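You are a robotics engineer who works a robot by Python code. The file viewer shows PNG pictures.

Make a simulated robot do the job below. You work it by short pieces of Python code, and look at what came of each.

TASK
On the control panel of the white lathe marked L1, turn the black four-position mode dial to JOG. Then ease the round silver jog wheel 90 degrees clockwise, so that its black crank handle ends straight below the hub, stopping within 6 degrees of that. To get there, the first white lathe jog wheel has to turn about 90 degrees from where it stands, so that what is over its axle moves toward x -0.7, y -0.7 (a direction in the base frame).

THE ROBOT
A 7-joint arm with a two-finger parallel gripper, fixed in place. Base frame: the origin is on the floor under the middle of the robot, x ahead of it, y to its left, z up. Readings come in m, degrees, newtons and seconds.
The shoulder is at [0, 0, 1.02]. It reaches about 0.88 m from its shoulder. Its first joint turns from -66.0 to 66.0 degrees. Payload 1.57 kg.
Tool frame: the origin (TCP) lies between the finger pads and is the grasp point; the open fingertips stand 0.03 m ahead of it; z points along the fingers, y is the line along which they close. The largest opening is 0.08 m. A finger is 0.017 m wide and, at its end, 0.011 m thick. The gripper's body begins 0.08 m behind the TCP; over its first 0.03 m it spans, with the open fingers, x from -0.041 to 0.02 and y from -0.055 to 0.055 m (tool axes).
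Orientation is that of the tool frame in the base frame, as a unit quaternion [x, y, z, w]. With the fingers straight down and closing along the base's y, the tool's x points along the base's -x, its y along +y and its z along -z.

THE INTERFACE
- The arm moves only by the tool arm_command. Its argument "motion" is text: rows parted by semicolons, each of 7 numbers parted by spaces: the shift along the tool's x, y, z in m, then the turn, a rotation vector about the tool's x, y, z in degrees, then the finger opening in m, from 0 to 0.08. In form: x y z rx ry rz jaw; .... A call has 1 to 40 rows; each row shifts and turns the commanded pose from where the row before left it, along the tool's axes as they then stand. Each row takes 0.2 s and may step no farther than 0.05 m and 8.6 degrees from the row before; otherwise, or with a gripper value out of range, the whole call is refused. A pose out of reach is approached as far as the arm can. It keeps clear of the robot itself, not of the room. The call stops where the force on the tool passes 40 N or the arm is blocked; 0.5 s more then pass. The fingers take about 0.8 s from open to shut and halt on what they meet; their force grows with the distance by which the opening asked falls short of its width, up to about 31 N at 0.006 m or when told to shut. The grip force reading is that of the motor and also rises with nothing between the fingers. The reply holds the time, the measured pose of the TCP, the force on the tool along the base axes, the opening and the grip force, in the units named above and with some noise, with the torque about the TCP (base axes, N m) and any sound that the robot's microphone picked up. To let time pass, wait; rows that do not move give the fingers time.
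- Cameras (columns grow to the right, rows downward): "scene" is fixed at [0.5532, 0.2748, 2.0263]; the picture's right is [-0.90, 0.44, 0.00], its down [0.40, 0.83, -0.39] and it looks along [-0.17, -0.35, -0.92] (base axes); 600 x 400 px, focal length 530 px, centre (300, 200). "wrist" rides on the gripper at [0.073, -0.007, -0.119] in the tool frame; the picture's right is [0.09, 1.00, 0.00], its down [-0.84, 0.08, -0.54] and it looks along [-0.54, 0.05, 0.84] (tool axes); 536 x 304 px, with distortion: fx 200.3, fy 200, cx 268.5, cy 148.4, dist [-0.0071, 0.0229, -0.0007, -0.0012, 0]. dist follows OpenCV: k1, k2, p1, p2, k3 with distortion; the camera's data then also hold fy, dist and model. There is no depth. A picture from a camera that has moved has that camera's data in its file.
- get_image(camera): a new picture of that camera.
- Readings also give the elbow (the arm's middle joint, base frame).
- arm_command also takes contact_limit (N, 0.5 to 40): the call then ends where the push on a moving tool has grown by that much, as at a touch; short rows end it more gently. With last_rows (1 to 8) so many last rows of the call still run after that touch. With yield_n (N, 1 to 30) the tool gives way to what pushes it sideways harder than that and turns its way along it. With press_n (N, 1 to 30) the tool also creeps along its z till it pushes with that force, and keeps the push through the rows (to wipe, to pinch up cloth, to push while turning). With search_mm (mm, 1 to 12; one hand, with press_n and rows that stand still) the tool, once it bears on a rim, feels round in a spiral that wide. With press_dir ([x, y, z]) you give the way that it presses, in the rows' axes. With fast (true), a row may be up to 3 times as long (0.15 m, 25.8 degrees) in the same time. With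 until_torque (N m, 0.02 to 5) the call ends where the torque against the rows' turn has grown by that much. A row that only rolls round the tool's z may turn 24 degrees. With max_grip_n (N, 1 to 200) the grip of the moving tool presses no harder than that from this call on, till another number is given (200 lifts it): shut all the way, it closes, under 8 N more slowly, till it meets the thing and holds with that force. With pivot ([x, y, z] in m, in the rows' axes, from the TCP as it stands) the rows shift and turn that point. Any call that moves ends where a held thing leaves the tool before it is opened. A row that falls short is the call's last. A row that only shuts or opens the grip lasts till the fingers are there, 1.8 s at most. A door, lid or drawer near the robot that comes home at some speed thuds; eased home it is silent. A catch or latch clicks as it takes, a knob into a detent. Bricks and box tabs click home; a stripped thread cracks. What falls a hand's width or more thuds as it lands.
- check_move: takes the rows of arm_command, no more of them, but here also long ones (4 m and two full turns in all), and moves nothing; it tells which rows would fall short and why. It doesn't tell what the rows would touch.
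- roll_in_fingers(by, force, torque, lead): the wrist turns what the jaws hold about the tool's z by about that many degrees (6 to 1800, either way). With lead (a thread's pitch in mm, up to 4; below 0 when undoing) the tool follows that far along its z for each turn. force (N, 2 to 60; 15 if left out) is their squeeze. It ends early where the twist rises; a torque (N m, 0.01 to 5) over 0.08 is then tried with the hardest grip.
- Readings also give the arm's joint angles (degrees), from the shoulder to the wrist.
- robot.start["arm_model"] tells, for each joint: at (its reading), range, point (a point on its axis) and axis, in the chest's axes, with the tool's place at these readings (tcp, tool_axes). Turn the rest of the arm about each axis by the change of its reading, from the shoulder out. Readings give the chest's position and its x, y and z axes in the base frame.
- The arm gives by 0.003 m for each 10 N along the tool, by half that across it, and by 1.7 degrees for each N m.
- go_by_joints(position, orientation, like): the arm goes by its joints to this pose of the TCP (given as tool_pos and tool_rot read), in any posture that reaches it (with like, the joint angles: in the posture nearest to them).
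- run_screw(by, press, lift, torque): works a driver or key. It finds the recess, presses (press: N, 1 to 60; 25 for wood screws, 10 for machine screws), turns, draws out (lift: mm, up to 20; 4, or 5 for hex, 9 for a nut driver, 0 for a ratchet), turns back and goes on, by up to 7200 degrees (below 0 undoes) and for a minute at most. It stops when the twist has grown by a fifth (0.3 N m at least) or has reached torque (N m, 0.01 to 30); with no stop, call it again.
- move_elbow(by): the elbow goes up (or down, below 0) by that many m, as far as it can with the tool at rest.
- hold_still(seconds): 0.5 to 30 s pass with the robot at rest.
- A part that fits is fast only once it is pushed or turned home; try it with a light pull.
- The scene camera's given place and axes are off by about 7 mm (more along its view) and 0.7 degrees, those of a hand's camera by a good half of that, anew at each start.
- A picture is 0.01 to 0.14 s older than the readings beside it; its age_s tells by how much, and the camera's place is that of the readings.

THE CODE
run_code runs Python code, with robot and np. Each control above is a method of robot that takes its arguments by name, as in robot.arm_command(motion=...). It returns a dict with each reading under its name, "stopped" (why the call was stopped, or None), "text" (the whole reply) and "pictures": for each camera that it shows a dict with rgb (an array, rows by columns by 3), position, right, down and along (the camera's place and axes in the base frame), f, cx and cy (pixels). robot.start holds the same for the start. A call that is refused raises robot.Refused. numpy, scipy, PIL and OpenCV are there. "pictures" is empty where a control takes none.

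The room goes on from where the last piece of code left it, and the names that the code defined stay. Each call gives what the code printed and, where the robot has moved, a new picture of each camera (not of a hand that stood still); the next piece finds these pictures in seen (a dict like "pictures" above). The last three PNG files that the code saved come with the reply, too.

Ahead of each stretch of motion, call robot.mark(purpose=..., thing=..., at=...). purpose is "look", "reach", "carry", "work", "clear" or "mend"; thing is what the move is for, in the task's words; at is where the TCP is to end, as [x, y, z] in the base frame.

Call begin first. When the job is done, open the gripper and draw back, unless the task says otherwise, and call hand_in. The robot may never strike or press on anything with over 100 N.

Request:
begin()

```text
The code runs in /workdir/runs/start0.
time_s: 0.0
tool_pos: [0.2639, 0.0234, 1.2402]
tool_rot: [-0.001, 1.0, 0.001, 0.0]
contact_force: [0.9, 0.3, 0.3]
moment: [-0.01, 0.02, 0.01]
finger_gap: 0.0799
grasp_force: 0.1
joint angles: [-5.0, -7.0, -0.6, 89.1, 0.0, 98.5, 4.9]
elbow: [-0.0194, -0.003, 1.3916]
chest position: [-0.0003, 0.0004, 1.0198]
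chest axes: [[1.0, 0.0, 0.0], [0.0, 1.0, 0.0], [0.0, 0.0, 1.0]]
at 0 s; pictures: scene, wrist
```

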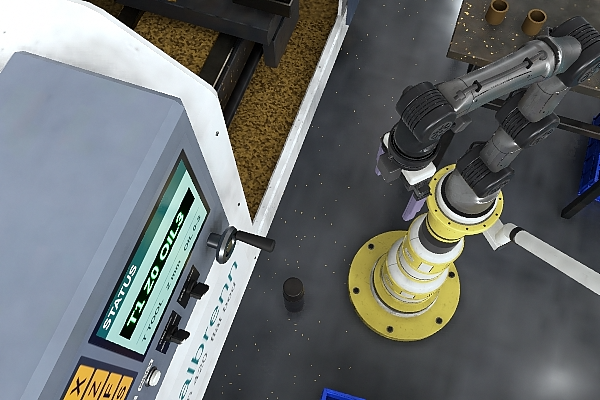

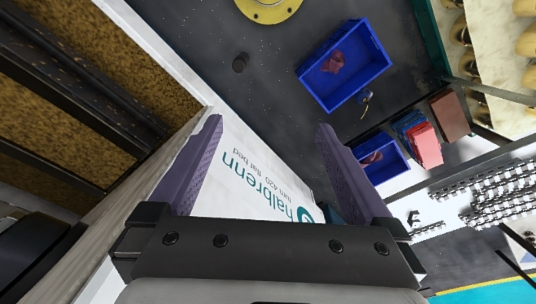

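```python
from PIL import Image
import cv2
print(robot.start.keys())
print(robot.start['text'])
print(robot.start['arm_model'])
for k,p in robot.start['pictures'].items():
    print(k,{a:b for a,b in p.items() if a!='rgb'})
S=robot.start['pictures']['scene']
def crop(p,box,s,name):
    im=Image.fromarray(p['rgb'] if isinstance(p,dict) else p).crop(box)
    im=im.resize((int(im.width*s),int(im.height*s)),Image.BICUBIC); im.save(name)
crop(S,(0,0,600,400),2.5,'a.png')
crop(S,(120,200,300,400),6,'b.png')
crop(robot.start['pictures']['wrist'],(0,0,536,304),2.5,'c.png')
```

```text
dict_keys(['stopped', 'text', 'time_s', 'tool_pos', 'tool_rot', 'contact_force', 'moment', 'finger_gap', 'grasp_force', 'joint angles', 'elbow', 'chest position', 'chest axes', 'pictures', 'arm_model'])
time_s: 0.0
tool_pos: [0.2639, 0.0234, 1.2402]
tool_rot: [-0.001, 1.0, 0.001, 0.0]
contact_force: [0.9, 0.3, 0.3]
moment: [-0.01, 0.02, 0.01]
finger_gap: 0.0799
grasp_force: 0.1
joint angles: [-5.0, -7.0, -0.6, 89.1, 0.0, 98.5, 4.9]
elbow: [-0.0194, -0.003, 1.3916]
chest position: [-0.0003, 0.0004, 1.0198]
chest axes: [[1.0, 0.0, 0.0], [0.0, 1.0, 0.0], [0.0, 0.0, 1.0]]
{'at': [-4.95, -6.97, -0.61, 89.12, 0.0, 98.46, 4.95], 'range': [[-64.0, 64.0], [-84.0, 118.0], [-26.0, 95.0], [2.0, 147.0], [-164.0, 164.0], [-115.0, 115.0], [-172.0, 172.0]], 'point': [[0.0, 0.0, -0.118], [0.0, 0.0, 0.0], [-0.0224, -0.0019, 0.1834], [-0.0183, -0.0016, 0.3704], [0.069, 0.006, 0.4124], [0.2636, 0.0228, 0.4415], [0.2636, 0.0228, 0.3755]], 'axis': [[0.0, 0.0, -1.0], [-0.0863, 0.9963, 0.0], [-0.0863, 0.9963, 0.0], [-0.0863, 0.9963, 0.0], [0.9854, 0.0854, 0.1471], [-0.0863, 0.9963, 0.0], [0.0, -0.0001, -1.0]], 'slides': [False, False, False, False, False, False, False], 'tcp': [0.2636, 0.0228, 0.2205], 'tool_axes': [[-1.0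, 0.0, 0.0], [0.0, 1.0, -0.0001], [0.0, -0.0001, -1.0]]}
scene {'position': array([0.5532, 0.2748, 2.0263]), 'right': array([-0.8993,  0.4374,  0.    ]), 'down': array([ 0.4036,  0.8297, -0.3857]), 'along': array([-0.1687, -0.3469, -0.9226]), 'f': 529.6, 'cx': 300.0, 'cy': 200.0, 'age_s': 0.08}
wrist {'position': array([0.1914, 0.0157, 1.3587]), 'right': array([-9.250e-02,  9.957e-01, -7.000e-04]), 'down': array([0.8364, 0.0781, 0.5426]), 'along': array([ 0.5403,  0.0496, -0.84  ]), 'f': 200.3, 'cx': 268.5, 'cy': 148.4, 'fy': 200.0, 'dist': array([-0.0071,  0.0229, -0.0007, -0.0012,  0.    ]), 'model': 'radial', 'age_s': 0.09}
at 0 s; pictures: a.png, b.png, c.png
```

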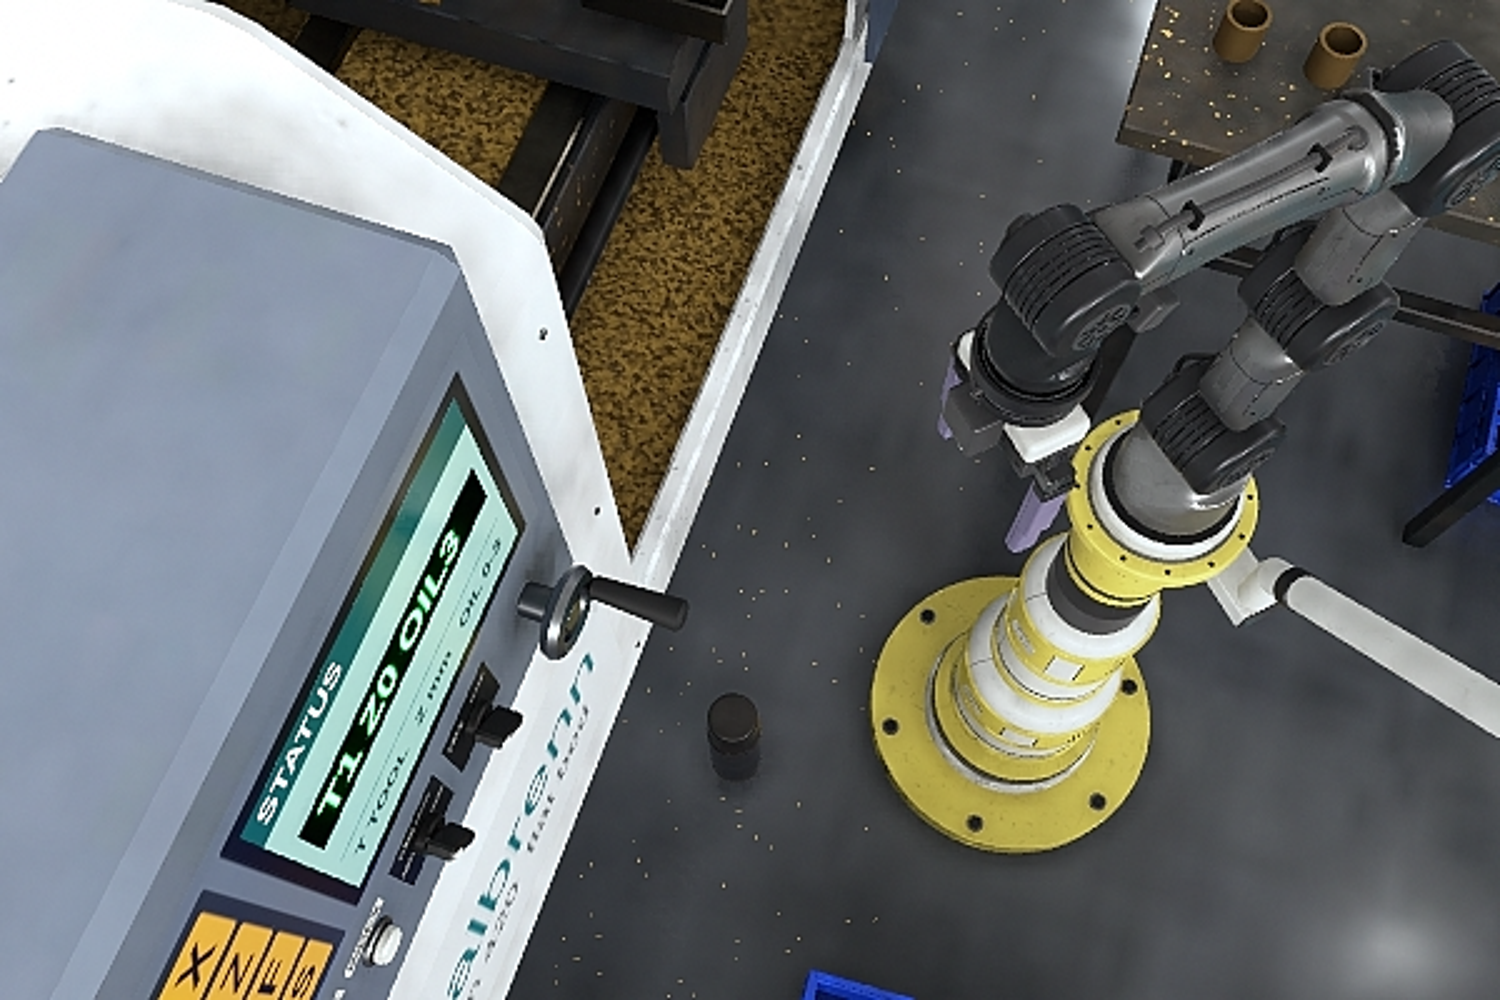

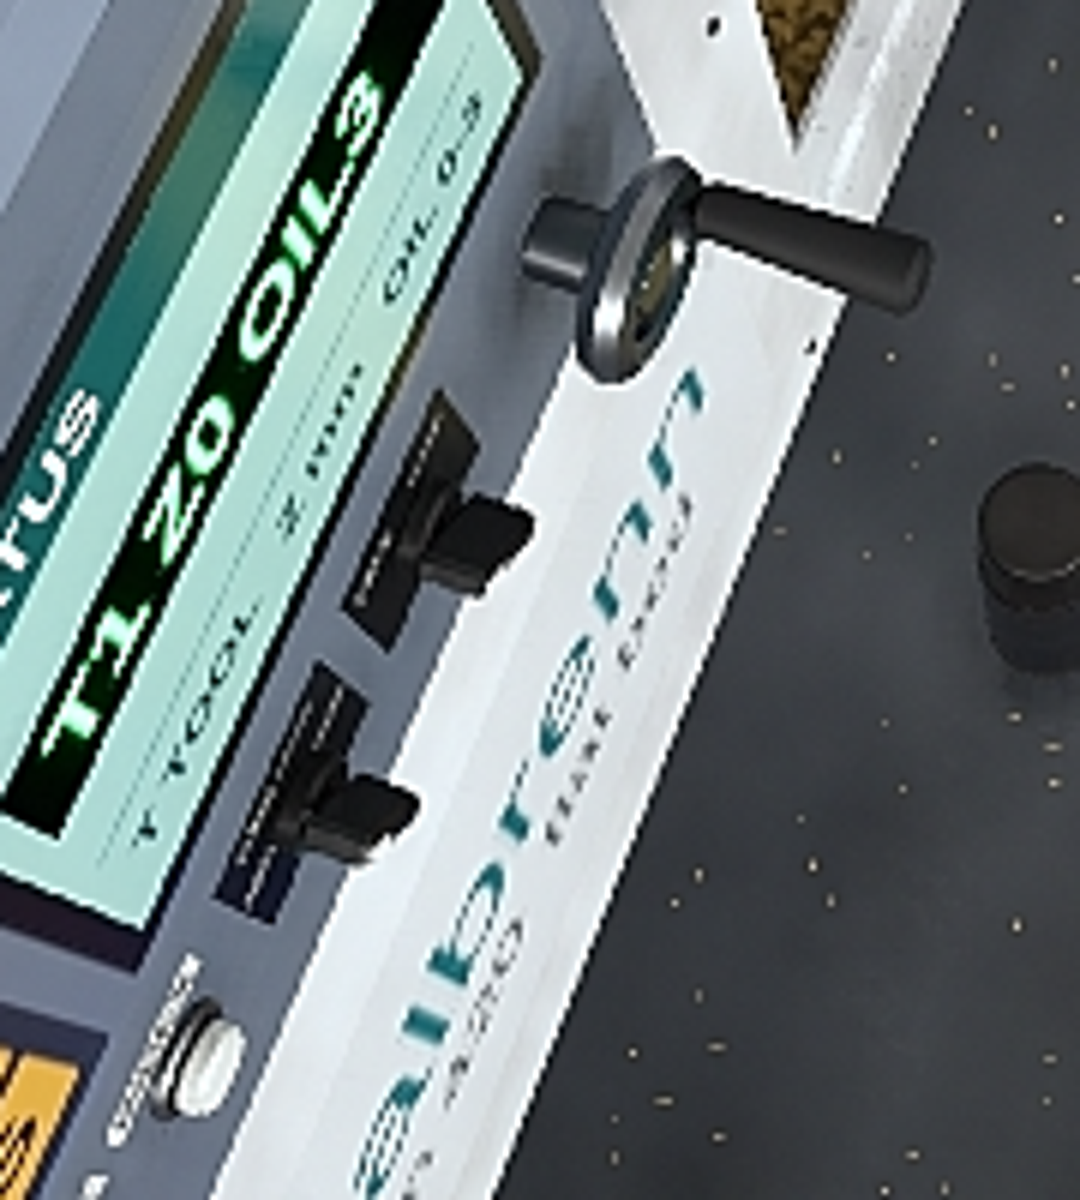

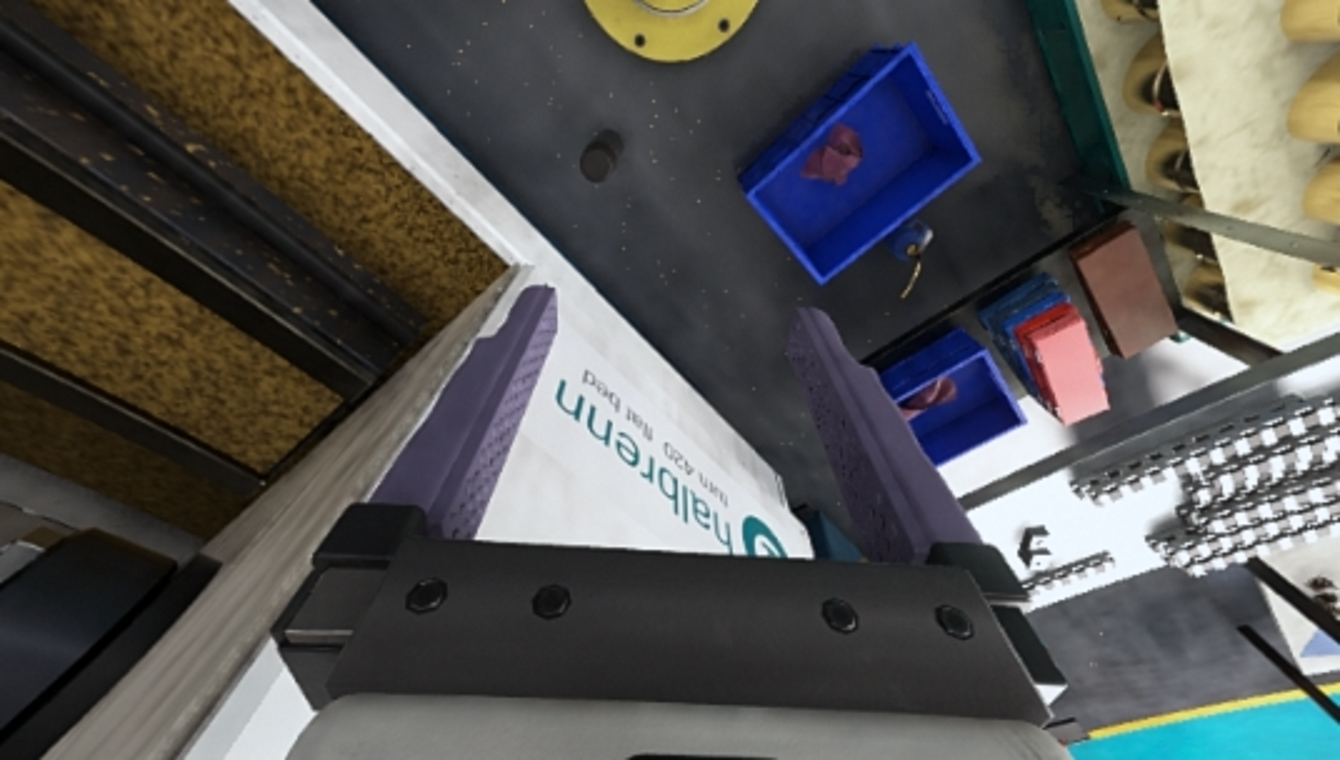

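```python
from scipy.spatial.transform import Rotation as R, Slerp
np.set_printoptions(precision=4,suppress=True)
W0=robot.start['pictures']['wrist']
def ray(p,u,v):
    if 'dist' in p:
        K=np.array([[p['f'],0,p['cx']],[0,p['fy'],p['cy']],[0,0,1]])
        x,y=cv2.undistortPoints(np.array([[[u,v]]],float),K,np.array(p['dist']))[0,0]
    else:
        x,y=(u-p['cx'])/p['f'],(v-p['cy'])/p['f']
    d=x*np.array(p['right'])+y*np.array(p['down'])+np.array(p['along'])
    return np.array(p['position']),d/np.linalg.norm(d)
def proj(p,X):
    X=np.atleast_2d(X)-p['position']
    c=np.c_[X@p['right'],X@p['down'],X@p['along']]
    K=np.array([[p['f'],0,p['cx']],[0,p.get('fy',p['f']),p['cy']],[0,0,1]])
    return cv2.projectPoints(c,np.zeros(3),np.zeros(3),K,np.array(p.get('dist',np.zeros(5))))[0][:,0]
def tri(rs):
    A=np.zeros((3,3));b=np.zeros(3)
    for o,d in rs:
        M=np.eye(3)-np.outer(d,d);A+=M;b+=M@o
    X=np.linalg.solve(A,b)
    return X,[float(np.linalg.norm(np.cross(X-o,d))) for o,d in rs]
def onplane(r,p0,n):
    o,d=r; return o+d*((np.array(p0)-o)@n)/(d@n)
s=lambda u,v:ray(S,u/2.5,v/2.5)
w=lambda u,v:ray(W0,u/2.5,v/2.5)
print('tray corner',tri([s(632,560),w(510,265)]))
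print('n end',tri([s(592,655),w(560,385)]))
print('cyl',tri([s(733,716),w(597,163)]))
# horizontal line directions
for a,b in [((457,372),(221,855)),((526,527),(358,903)),((640,650),(512,1000)),((465,280),(100,1000)),((60,128),(450,246))]:
    n=np.cross(s(*a)[1],s(*b)[1]); d=np.cross(n,[0,0,1]); d/=np.linalg.norm(d); print(d,np.degrees(np.arctan2(d[1],d[0])))
n1=np.cross(s(457,372)[1],s(526,527)[1]);n2=np.cross(s(221,855)[1],s(358,903)[1]);d=np.cross(n1,n2);print('vert',d/np.linalg.norm(d))
for nm,px in dict(hub=(522,600),wheel=(567,612),hb=(592,588),ht=(680,614),d1=(475,717),d2=(422,830)).items():
    print(nm,[onplane(s(*px),[0,0,z],np.array([0,0,1.])) for z in (1.1,1.2,1.3,1.4)])
```

```text
tray corner (array([ 0.4546, -0.1895,  0.7293]), [0.015334497281170187, 0.015334497281170239])
n end (array([ 0.5363, -0.0847,  0.8722]), [0.0005459453390483618, 0.000545945339048389])
cyl (array([ 0.3947, -0.1095,  0.3012]), [0.004273353821225963, 0.004273353821226058])
[-0.7082 -0.706   0.    ] -135.08713990591602
[-0.7102 -0.704   0.    ] -135.25395616211958
[-0.6916 -0.7223  0.    ] -133.7536592951768
[-0.7113 -0.7029  0.    ] -135.3410252408384
[ 0.707  -0.7072  0.    ] -45.01117462177358
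vert [0.0065 0.0049 1.    ]
hub [array([ 0.5694, -0.0751,  1.1   ]), array([ 0.5677, -0.0374,  1.2   ]), array([0.5659, 0.0004, 1.3   ]), array([0.5642, 0.0382, 1.4   ])]
wheel [array([ 0.5433, -0.0522,  1.1   ]), array([ 0.5443, -0.0169,  1.2   ]), array([0.5454, 0.0184, 1.3   ]), array([0.5465, 0.0537, 1.4   ])]
hb [array([ 0.5194, -0.0612,  1.1   ]), array([ 0.5231, -0.0249,  1.2   ]), array([0.5267, 0.0114, 1.3   ]), array([0.5304, 0.0476, 1.4   ])]
ht [array([ 0.4695, -0.0146,  1.1   ]), array([0.4785, 0.0167, 1.2   ]), array([0.4875, 0.0479, 1.3   ]), array([0.4966, 0.0791, 1.4   ])]
d1 [array([ 0.6324, -0.0087,  1.1   ]), array([0.6238, 0.0219, 1.2   ]), array([0.6153, 0.0525, 1.3   ]), array([0.6067, 0.0831, 1.4   ])]
d2 [array([0.6938, 0.0489, 1.1   ]), array([0.6787, 0.0733, 1.2   ]), array([0.6635, 0.0977, 1.3   ]), array([0.6483, 0.1221, 1.4   ])]
at 0 s; pictures: none, as the robot has not moved
```

```python
from scipy.optimize import least_squares
AM=robot.start['arm_model']; CH=np.array([0,0,1.02])
def fk(q,full=False):
    Rm=np.eye(3);t=np.zeros(3);pts=[]
    for i in range(7):
        a=np.array(AM['axis'][i]);a/=np.linalg.norm(a);p=np.array(AM['point'][i])
        pts.append(Rm@p+t+CH)
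        Ri=R.from_rotvec(a*np.radians(q[i]-AM['at'][i])).as_matrix()
        t=t+Rm@(p-Ri@p);Rm=Rm@Ri
    P=Rm@np.array(AM['tcp'])+t+CH; O=Rm@np.array(AM['tool_axes']).T
    return (P,O,pts) if full else (P,O)
RG=np.array(AM['range'])
def ik(P,O,q0):
    def f(q):
        p,o=fk(q)
        return np.r_[(p-P)*100,R.from_matrix(o@O.T).as_rotvec()*30,(q-q0)*0.0005]
    r=least_squares(f,np.clip(q0,RG[:,0]+.1,RG[:,1]-.1),bounds=(RG[:,0],RG[:,1]))
    return r.x,np.linalg.norm(r.fun[:6])
A=np.array([1,-1,0])/2**.5; UP=np.array([0,0,1.]); RT=np.cross(A,UP)
def ori(roll,A=A):
    rt=np.cross(A,UP);rt/=np.linalg.norm(rt);up=np.cross(rt,A)
    return np.c_[up,rt,A]@R.from_euler('z',roll,degrees=True).as_matrix()
q0=np.array(robot.start['joint angles'])
O0=R.from_quat(robot.start['tool_rot']).as_matrix()
for P in [np.array([0.65,0.06,1.23])-0.18*A,np.array([0.67,0.08,1.23])-0.04*A,np.array([0.567,-0.03,1.23])-0.08*A]:
  print(P)
  for roll in (0,45,90,135,180,-135,-90,-45):
    q,e=ik(P,ori(roll),q0); print(roll,q.round(0),round(e,3),np.degrees(R.from_matrix(ori(roll)@O0.T).magnitude()).round())
crop(S,(145,260,215,360),12,'b.png')
```

```text
[0.5227 0.1873 1.23  ]
0 [-43.  30.   5.  77. -91.  88. -68.] 0.0 149.0
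45 [-43.  29.   7.  76. -91.  88. -23.] 0.0 120.0
90 [-43.  28.   9.  75. -91.  88.  22.] 0.0 98.0
135 [-43.  27.  12.  73. -91.  88.  67.] 0.0 90.0
180 [-43.  25.  17.  70. -91.  88. 111.] 0.0 99.0
-135 [-43.  22.  23.  65. -91.  88. 155.] 0.0 120.0
-90 [-43.  10.  74.   2. -88.  88. 172.] 2.223 149.0
-45 [ -43.   31.    3.   78.  -91.   88. -112.] 0.0 180.0
[0.6417 0.1083 1.23  ]
0 [-29.  40.   2.  63. -94.  74. -74.] 0.0 149.0
45 [-29.  40.   3.  62. -94.  74. -29.] 0.0 120.0
90 [-29.  39.   6.  61. -94.  74.  15.] 0.0 98.0
135 [-29.  37.   9.  59. -94.  74.  60.] 0.0 90.0
180 [-29.  35.  13.  56. -94.  74. 105.] 0.0 99.0
-135 [-29.  33.  20.  51. -94.  74. 148.] 0.0 120.0
-90 [-29.  39.   4.  62.  86. -74.  16.] 0.0 149.0
-45 [ -29.   41.    0.   64.  -94.   74. -119.] 0.0 180.0
[0.5104 0.0266 1.23  ]
0 [ -27.   12.   11.   99. -100.   75.  -57.] 0.0 149.0
45 [ -27.   11.   14.   97. -100.   75.  -12.] 0.0 120.0
90 [-27.   8.  18.  94. -99.  75.  32.] 0.0 98.0
135 [-27.   5.  24.  91. -99.  75.  76.] 0.0 90.0
180 [-27.   1.  32.  85. -99.  74. 120.] 0.0 99.0
-135 [-27.  -4.  43.  77. -98.  74. 162.] 0.0 120.0
-90 [-27.   9.  17.  95.  81. -75.  33.] 0.0 149.0
-45 [ -27.   13.    8.  101. -100.   75. -101.] 0.0 180.0
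at 0 s; pictures: b.png
```

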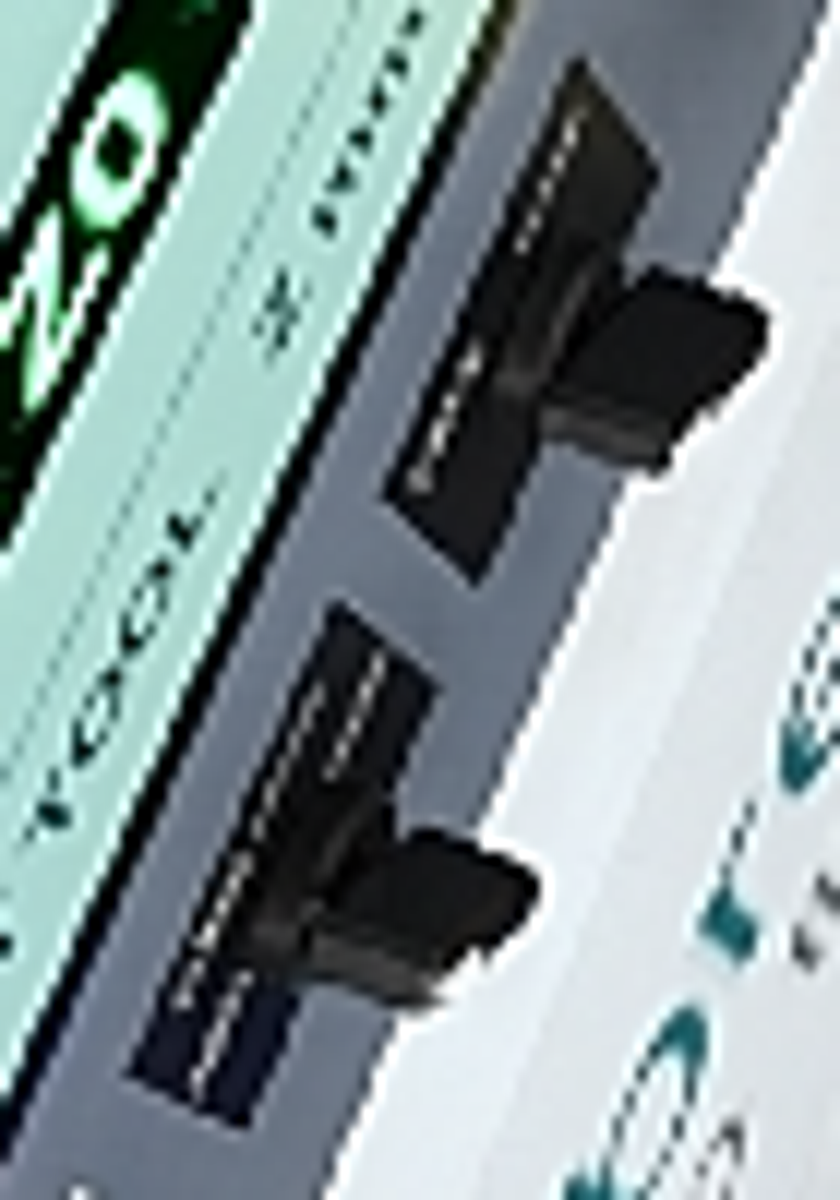

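```python
last=robot.start
def pose(r=None):
    r=r or last
    return np.array(r['tool_pos']),R.from_quat(r['tool_rot']).as_matrix()
def rows_from(poses,jaws):
    out=[]
    for (p0,o0),(p1,o1),j in zip(poses[:-1],poses[1:],jaws):
        d=o0.T@(p1-p0); rv=R.from_matrix(o0.T@o1).as_rotvec(degrees=True)
        out.append(' '.join('%.5f'%x for x in d)+' '+' '.join('%.3f'%x for x in rv)+' %.4f'%j)
    return '; '.join(out)
def line(P,O,j0,j1,n,start=None):
    p0,o0=start or pose()
    rv=R.from_matrix(o0.T@O).as_rotvec()
    t=np.linspace(0,1,n+1); t=0.5*t+0.5*(3*t*t-2*t**3)
    ps=[(p0+(P-p0)*x,o0@R.from_rotvec(rv*x).as_matrix()) for x in t]
    return ps,[j0+(j1-j0)*x for x in t[1:]]
def PC(X): return np.array([X@RT,X[2],X@A])   # lateral, height, depth
def CP(l,z,d): return l*RT+z*UP+d*A
# blade direction from the scene picture
b=lambda u,v:ray(S,145+u/12-.5,260+v/12-.5)
for nm,(a1,a2) in dict(d2=((440,1000),(540,895)),d1=((665,470),(772,325))).items():
    p1,p2=[PC(onplane(b(*x),0.37*A,A)) for x in (a1,a2)]
    print(nm,p1,p2,np.degrees(np.arctan2(*(p1-p2)[:2])))
for x in [(335,598),(440,688),(248,1130),(128,1075)]: print(PC(onplane(b(*x),0.40*A,A)))
ps,js=line(CP(-0.536,1.27,0.24),ori(135),0.08,0.05,16)
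m=rows_from(ps,js)
print(robot.check_move(motion=m)['text'])
q=q0.copy()
for p,o in ps[::2]:
    q,e=ik(p,o,q);print(PC(p),q.round(),round(e,3),PC(fk(q,True)[2][5]))
```

```text
d2 [-0.5477  1.3342  0.37  ] [-0.5324  1.3109  0.37  ] -33.19638917561663
d1 [-0.4877  1.3334  0.37  ] [-0.4656  1.3136  0.37  ] -48.09385765769958
[-0.5117  1.3279  0.4   ]
[-0.5115  1.2727  0.4   ]
[-0.5648  1.2737  0.4   ]
[-0.5653  1.3273  0.4   ]
every row is in reach
[-0.2032  1.2402  0.1701] [-5. -7. -1. 89.  0. 98.  5.] 0.0 [-0.2028  1.4612  0.1704]
[-0.2311  1.2427  0.1759] [-12.  -6.  -0.  88.  -6.  94.  12.] 0.0 [-0.2308  1.4618  0.1472]
[-0.2708  1.2463  0.1843] [-22.  -3.   0.  86. -17.  90.  21.] 0.0 [-0.2704  1.4562  0.1152]
[-0.3182  1.2505  0.1942] [-31.   1.   1.  83. -30.  87.  30.] 0.0 [-0.3179  1.4398  0.0802]
[-0.3696  1.2551  0.205 ] [-37.   7.   3.  80. -45.  85.  39.] 0.0 [-0.3693  1.4115  0.0489]
[-0.4209  1.2597  0.2158] [-41.  14.   4.  76. -59.  85.  47.] 0.0 [-0.4207  1.374   0.0267]
[-0.4684  1.2639  0.2258] [-43.  22.   5.  71. -72.  86.  52.] 0.0 [-0.4683  1.3333  0.016 ]
[-0.508   1.2675  0.2341] [-43.  29.   5.  66. -83.  87.  55.] 0.0 [-0.508   1.2966  0.0151]
[-0.536  1.27   0.24 ] [-43.  35.   5.  61. -90.  88.  56.] 0.0 [-0.536  1.27   0.019]
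at 0 s; pictures: scene, wrist
```

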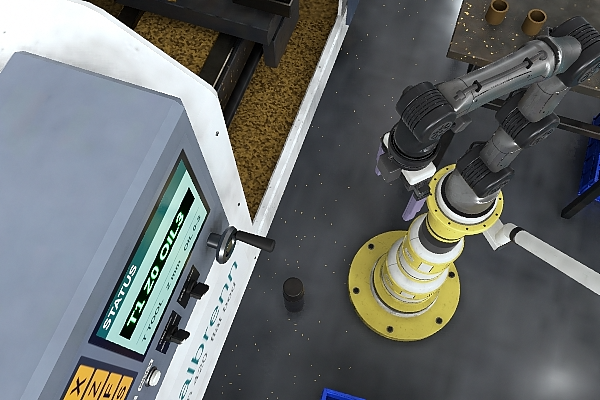

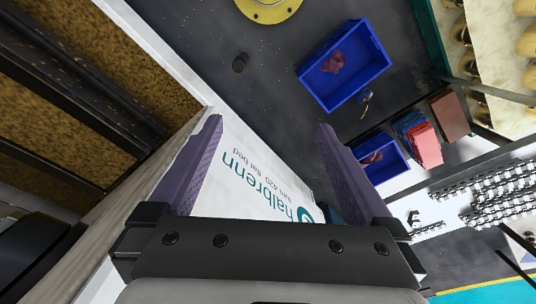

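```python
P=CP(-0.536,1.275,0.24)
ps,js=line(P,ori(135),0.08,0.055,16)
robot.mark(purpose='reach',thing='black four-position mode dial',at=P.tolist())
last=robot.arm_command(motion=rows_from(ps,js))
print(last['text']);print(PC(pose()[0]))
W1=robot.get_image(camera='wrist')['pictures']['wrist']
crop(W1,(0,0,536,304),3,'a.png')
```

```text
time_s: 3.8
tool_pos: [0.5483, 0.2098, 1.2762]
tool_rot: [0.002, 0.708, -0.501, 0.498]
contact_force: [-0.7, -0.1, 0.2]
moment: [0.02, -0.02, 0.0]
finger_gap: 0.0541
grasp_force: 0.1
joint angles: [-43.2, 34.6, 5.6, 59.1, -90.0, 88.5, 54.2]
elbow: [0.1796, 0.1669, 1.2933]
joints allow a turn about the tool's z of: [120.0, -220.0]
chest position: [-0.0003, 0.0004, 1.0198]
chest axes: [[1.0, 0.0, 0.0], [0.0, 1.0, 0.0], [0.0, 0.0, 1.0]]
[-0.5361  1.2762  0.2394]
at 4 s; pictures: scene, wrist, a.png
```

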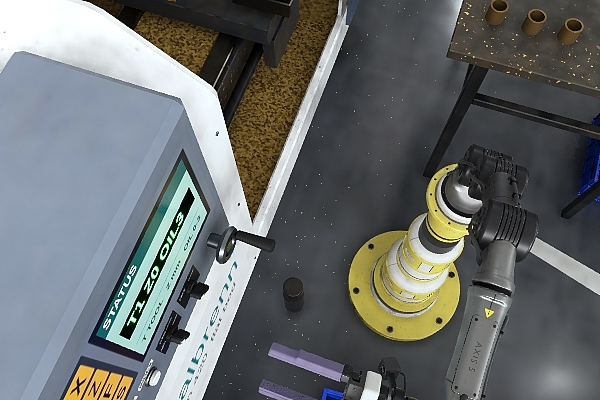

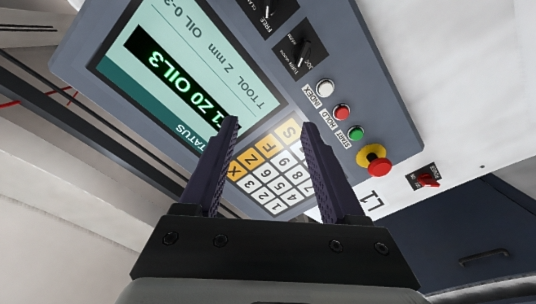

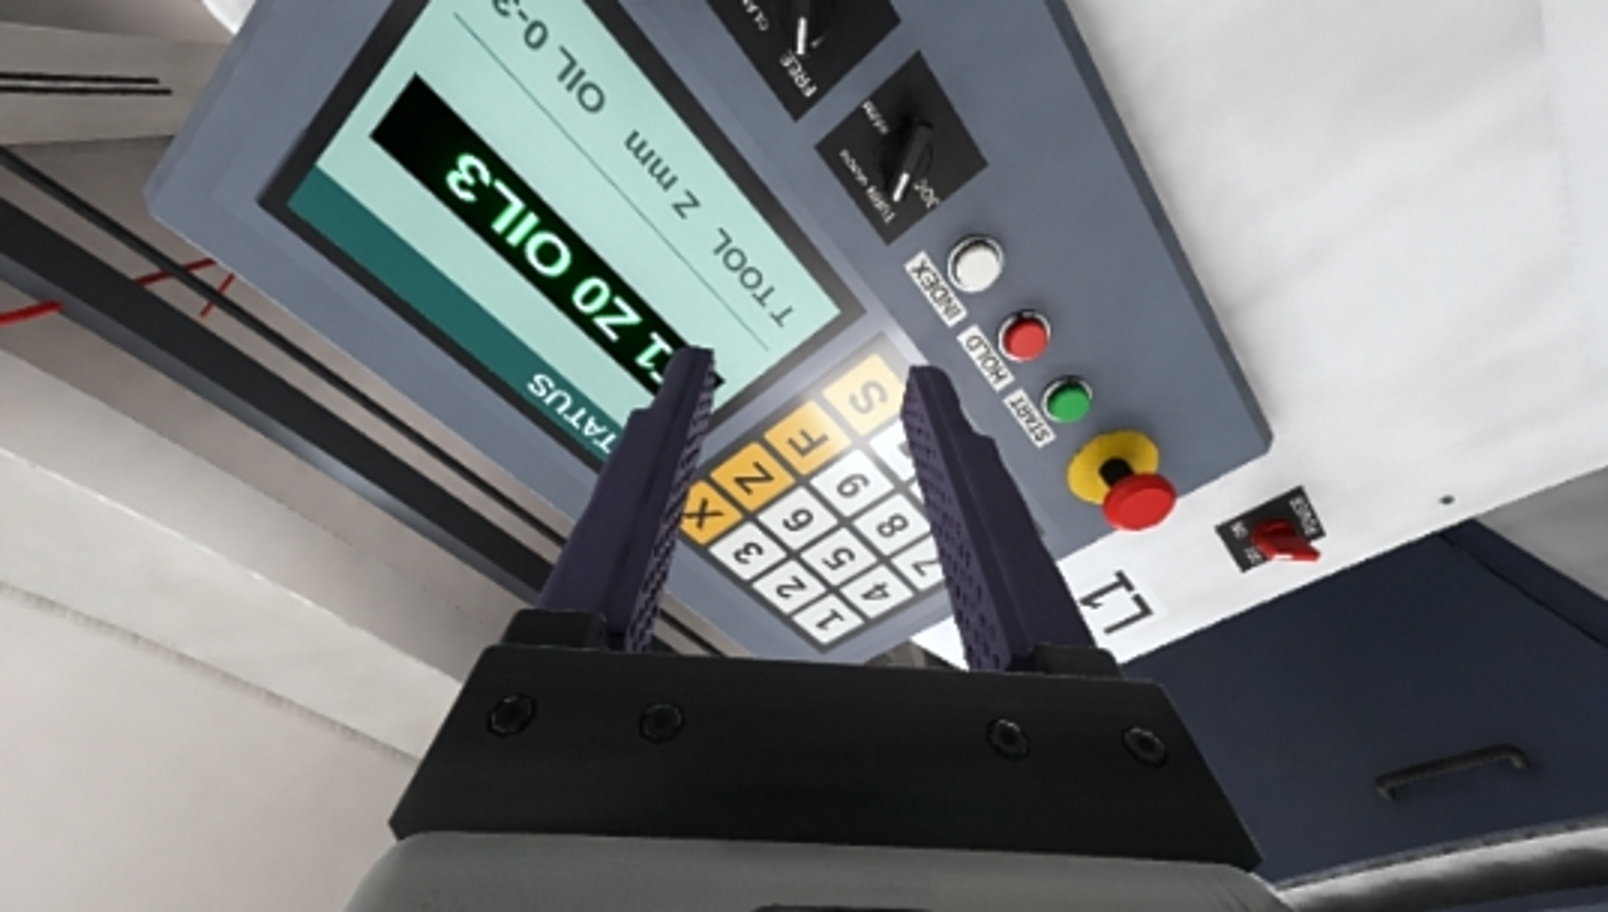

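```python
def grab(cam,n=6):
    ps=[robot.get_image(camera=cam)['pictures'][cam] for _ in range(n)]
    p=dict(ps[0]); p['rgb']=np.mean([x['rgb'].astype(float) for x in ps],0).round().astype(np.uint8)
    for k in ('position','right','down','along'): p[k]=np.mean([x[k] for x in ps],0)
    return p
W1=grab('wrist');S1=grab('scene')
w=lambda u,v:ray(W1,u/3-.5,v/3-.5)
s=lambda u,v:ray(S,u/2.5-.5,v/2.5-.5)
for a,c in [(b(335,598),w(815,146)),(b(440,688),w(919,51)),(b(248,1130),w(988,163)),(b(128,1075),w(889,245)),(b(385,497),w(797,121)),(b(478,585),w(900,21)),(s(457,372),w(258,202)),(s(358,903),w(866,314))]:
    X,e=tri([a,c]);print(PC(X),np.round(e,4))
def rect(p,l0,z0,d,half=0.05,n=900,gam=1):
    g=(np.arange(n)-(n-1)/2)*2*half/n
    L,Z=np.meshgrid(l0+g,z0-g)
    X=L[...,None]*RT+Z[...,None]*UP+d*A
    uv=proj(p,X.reshape(-1,3)).reshape(n,n,2).astype(np.float32)
    im=cv2.remap(p['rgb'],uv[...,0],uv[...,1],cv2.INTER_CUBIC)
    return (255*(im/255.)**gam).astype(np.uint8)
def gm(p,g=0.6): return (255*(p['rgb']/255.)**g).astype(np.uint8)
crop(gm(W1),(235,0,345,100),10,'a.png')
```

```text
[-0.5038  1.2459  0.4238] [0.0007 0.0007]
[-0.504   1.1894  0.4224] [0.0006 0.0006]
[-0.5617  1.1885  0.4232] [0.0008 0.0008]
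[-0.5625  1.2454  0.4239] [0.0004 0.0004]
[-0.4906  1.2458  0.4231] [0.001 0.001]
[-0.4902  1.1897  0.4231] [0.0008 0.0008]
[-0.3518  1.4702  0.428 ] [0.0035 0.0035]
[-0.5835  1.2756  0.4245] [0.0001 0.0001]
at 4 s; pictures: a.png
```

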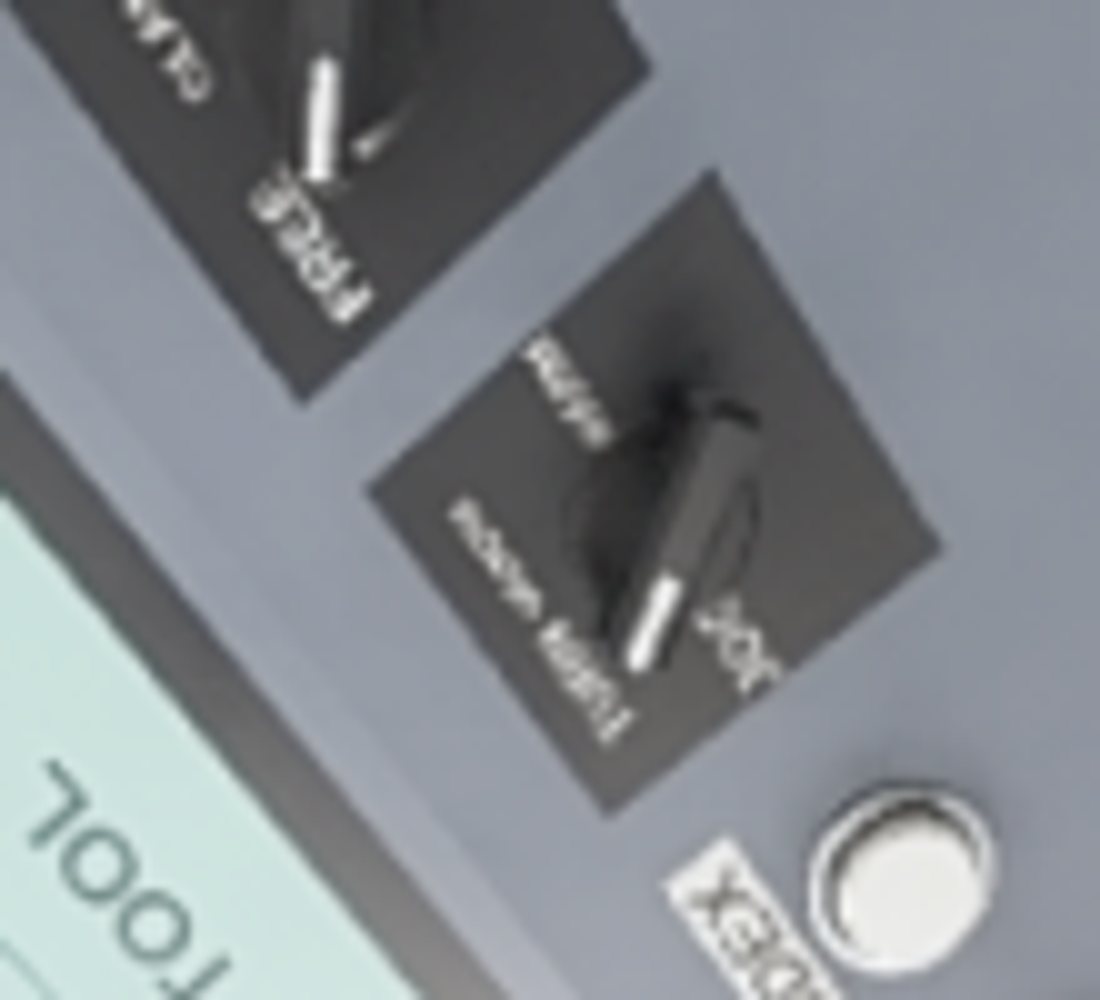

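```python
Image.fromarray(rect(W1,-0.533,1.2173,0.4233,0.045,gam=.6)).save('a.png')
c=lambda u,v:ray(W1,235+u/10-.5,v/10-.5)
for a,cc in [(b(440,1000),c(636,672)),(b(540,895),c(735,420))]:
    X,e=tri([a,cc]);print(PC(X),np.round(e,4))
p1,p2=[PC(onplane(c(*x),0.395*A,A)) for x in ((636,672),(735,420))];print(p1,p2,np.degrees(np.arctan2(*(p1-p2)[:2])))
for x in [(735,645),(582,685),(492,555),(567,392)]:
    p=PC(onplane(c(*x),0.4233*A,A))-[-0.533,1.2173,0];print(p,np.degrees(np.arctan2(p[0],p[1])))
crop(gm(S1,.5),(145,260,215,360),12,'b.png')
crop(gm(S1,.6),(195,210,285,280),12,'c.png')
```

```text
[-0.5416  1.2308  0.396 ] [0.0004 0.0004]
[-0.5249  1.2049  0.3956] [0.0003 0.0003]
[-0.541   1.2309  0.395 ] [-0.525   1.2049  0.395 ] -31.6685908563484
[-0.0204  0.0009  0.4233] -87.53807837436054
[-0.0109  0.0208  0.4233] -27.708736504364207
[0.0109 0.0204 0.4233] 28.001566569590604
[0.0203 0.0007 0.4233] 88.11082682600723
at 4 s; pictures: a.png, b.png, c.png
```

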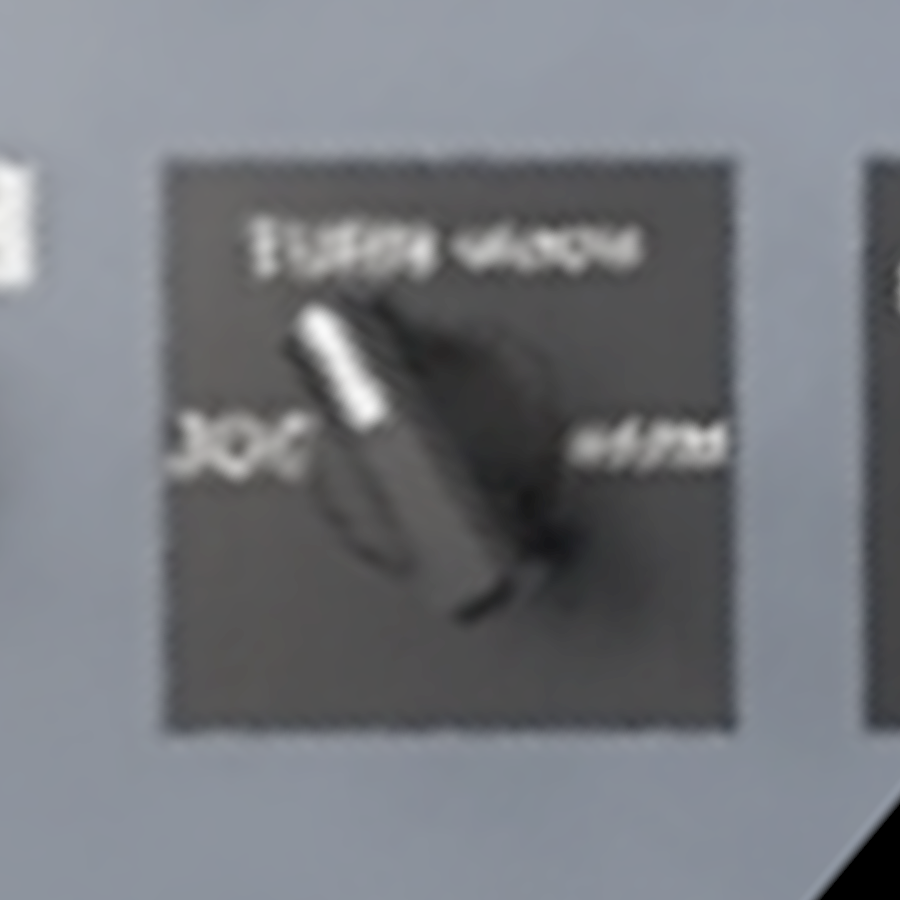

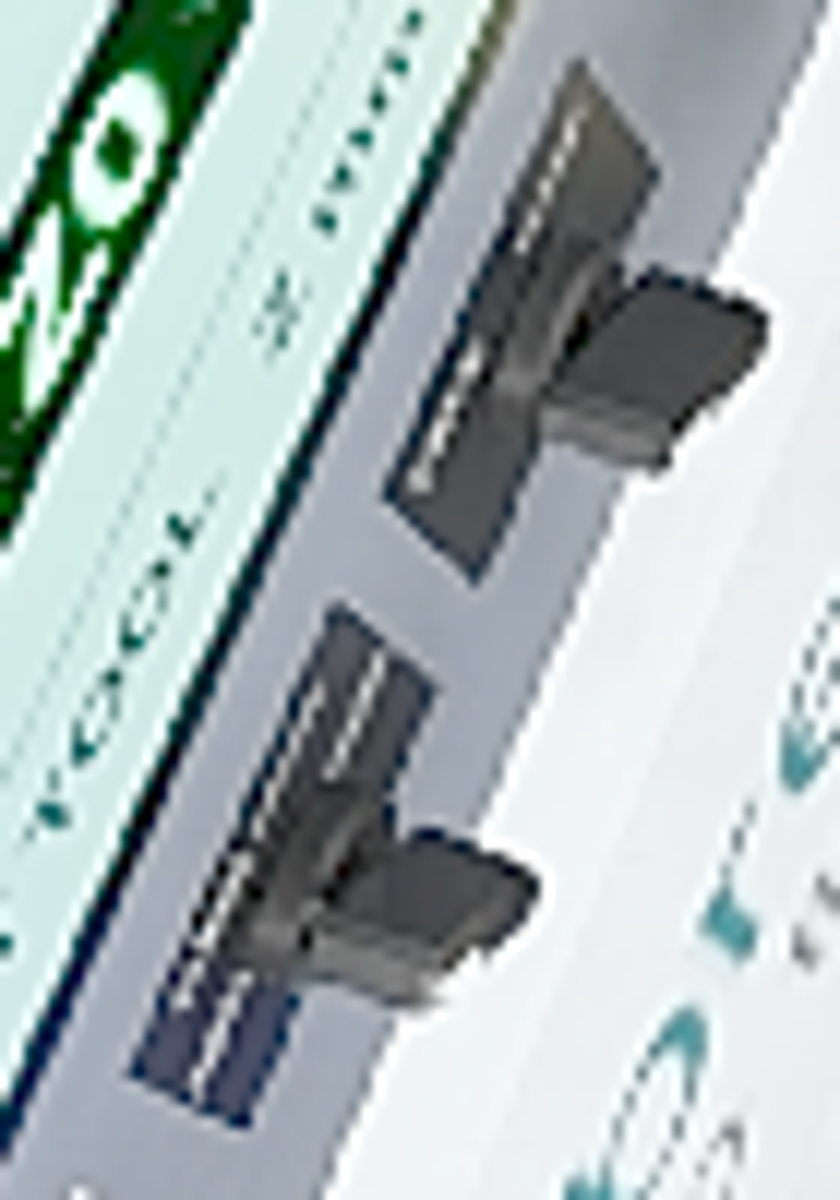

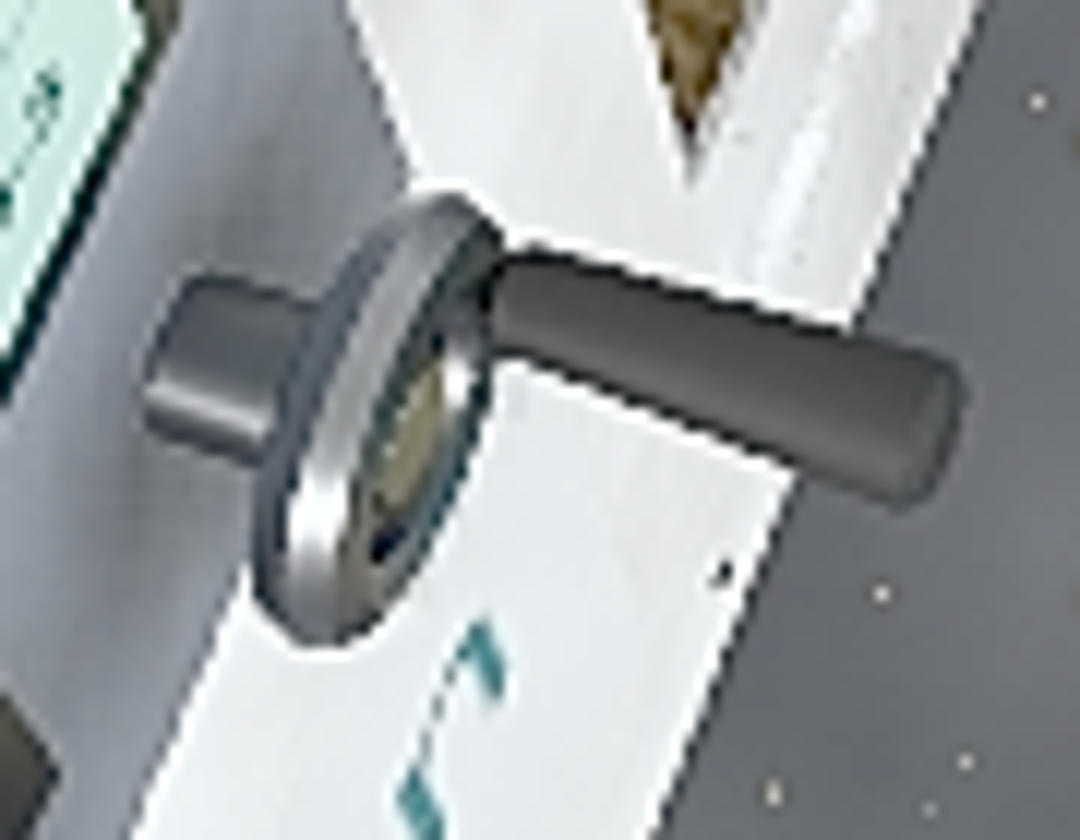

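```python
P=CP(-0.533,1.2173,0.34)
ps,js=line(P,ori(150),0.055,0.03,8)
robot.mark(purpose='reach',thing='black four-position mode dial',at=P.tolist())
last=robot.arm_command(motion=rows_from(ps,js))
print(last['text']);print(PC(pose()[0]))
W2=grab('wrist');S2=grab('scene');L2=last
crop(gm(W2,.7),(0,0,536,304),3,'a.png')
crop(gm(W2,.6),(215,40,335,160),9,'b.png')
crop(gm(S2,.6),(145,290,285,400),8,'c.png')
```

```text
time_s: 5.9
tool_pos: [0.6188, 0.1348, 1.2164]
tool_rot: [0.09, 0.701, -0.429, 0.562]
contact_force: [0.8, 0.0, 0.2]
moment: [0.04, 0.02, 0.01]
finger_gap: 0.0289
grasp_force: 0.0
joint angles: [-32.1, 35.3, 11.0, 61.6, -94.2, 77.5, 78.4]
elbow: [0.22, 0.1365, 1.278]
joints allow a turn about the tool's z of: [100.0, -250.0]
chest position: [-0.0003, 0.0004, 1.0198]
chest axes: [[1.0, 0.0, 0.0], [0.0, 1.0, 0.0], [0.0, 0.0, 1.0]]
[-0.5329  1.2164  0.3422]
at 6 s; pictures: scene, wrist, a.png, b.png, c.png
```

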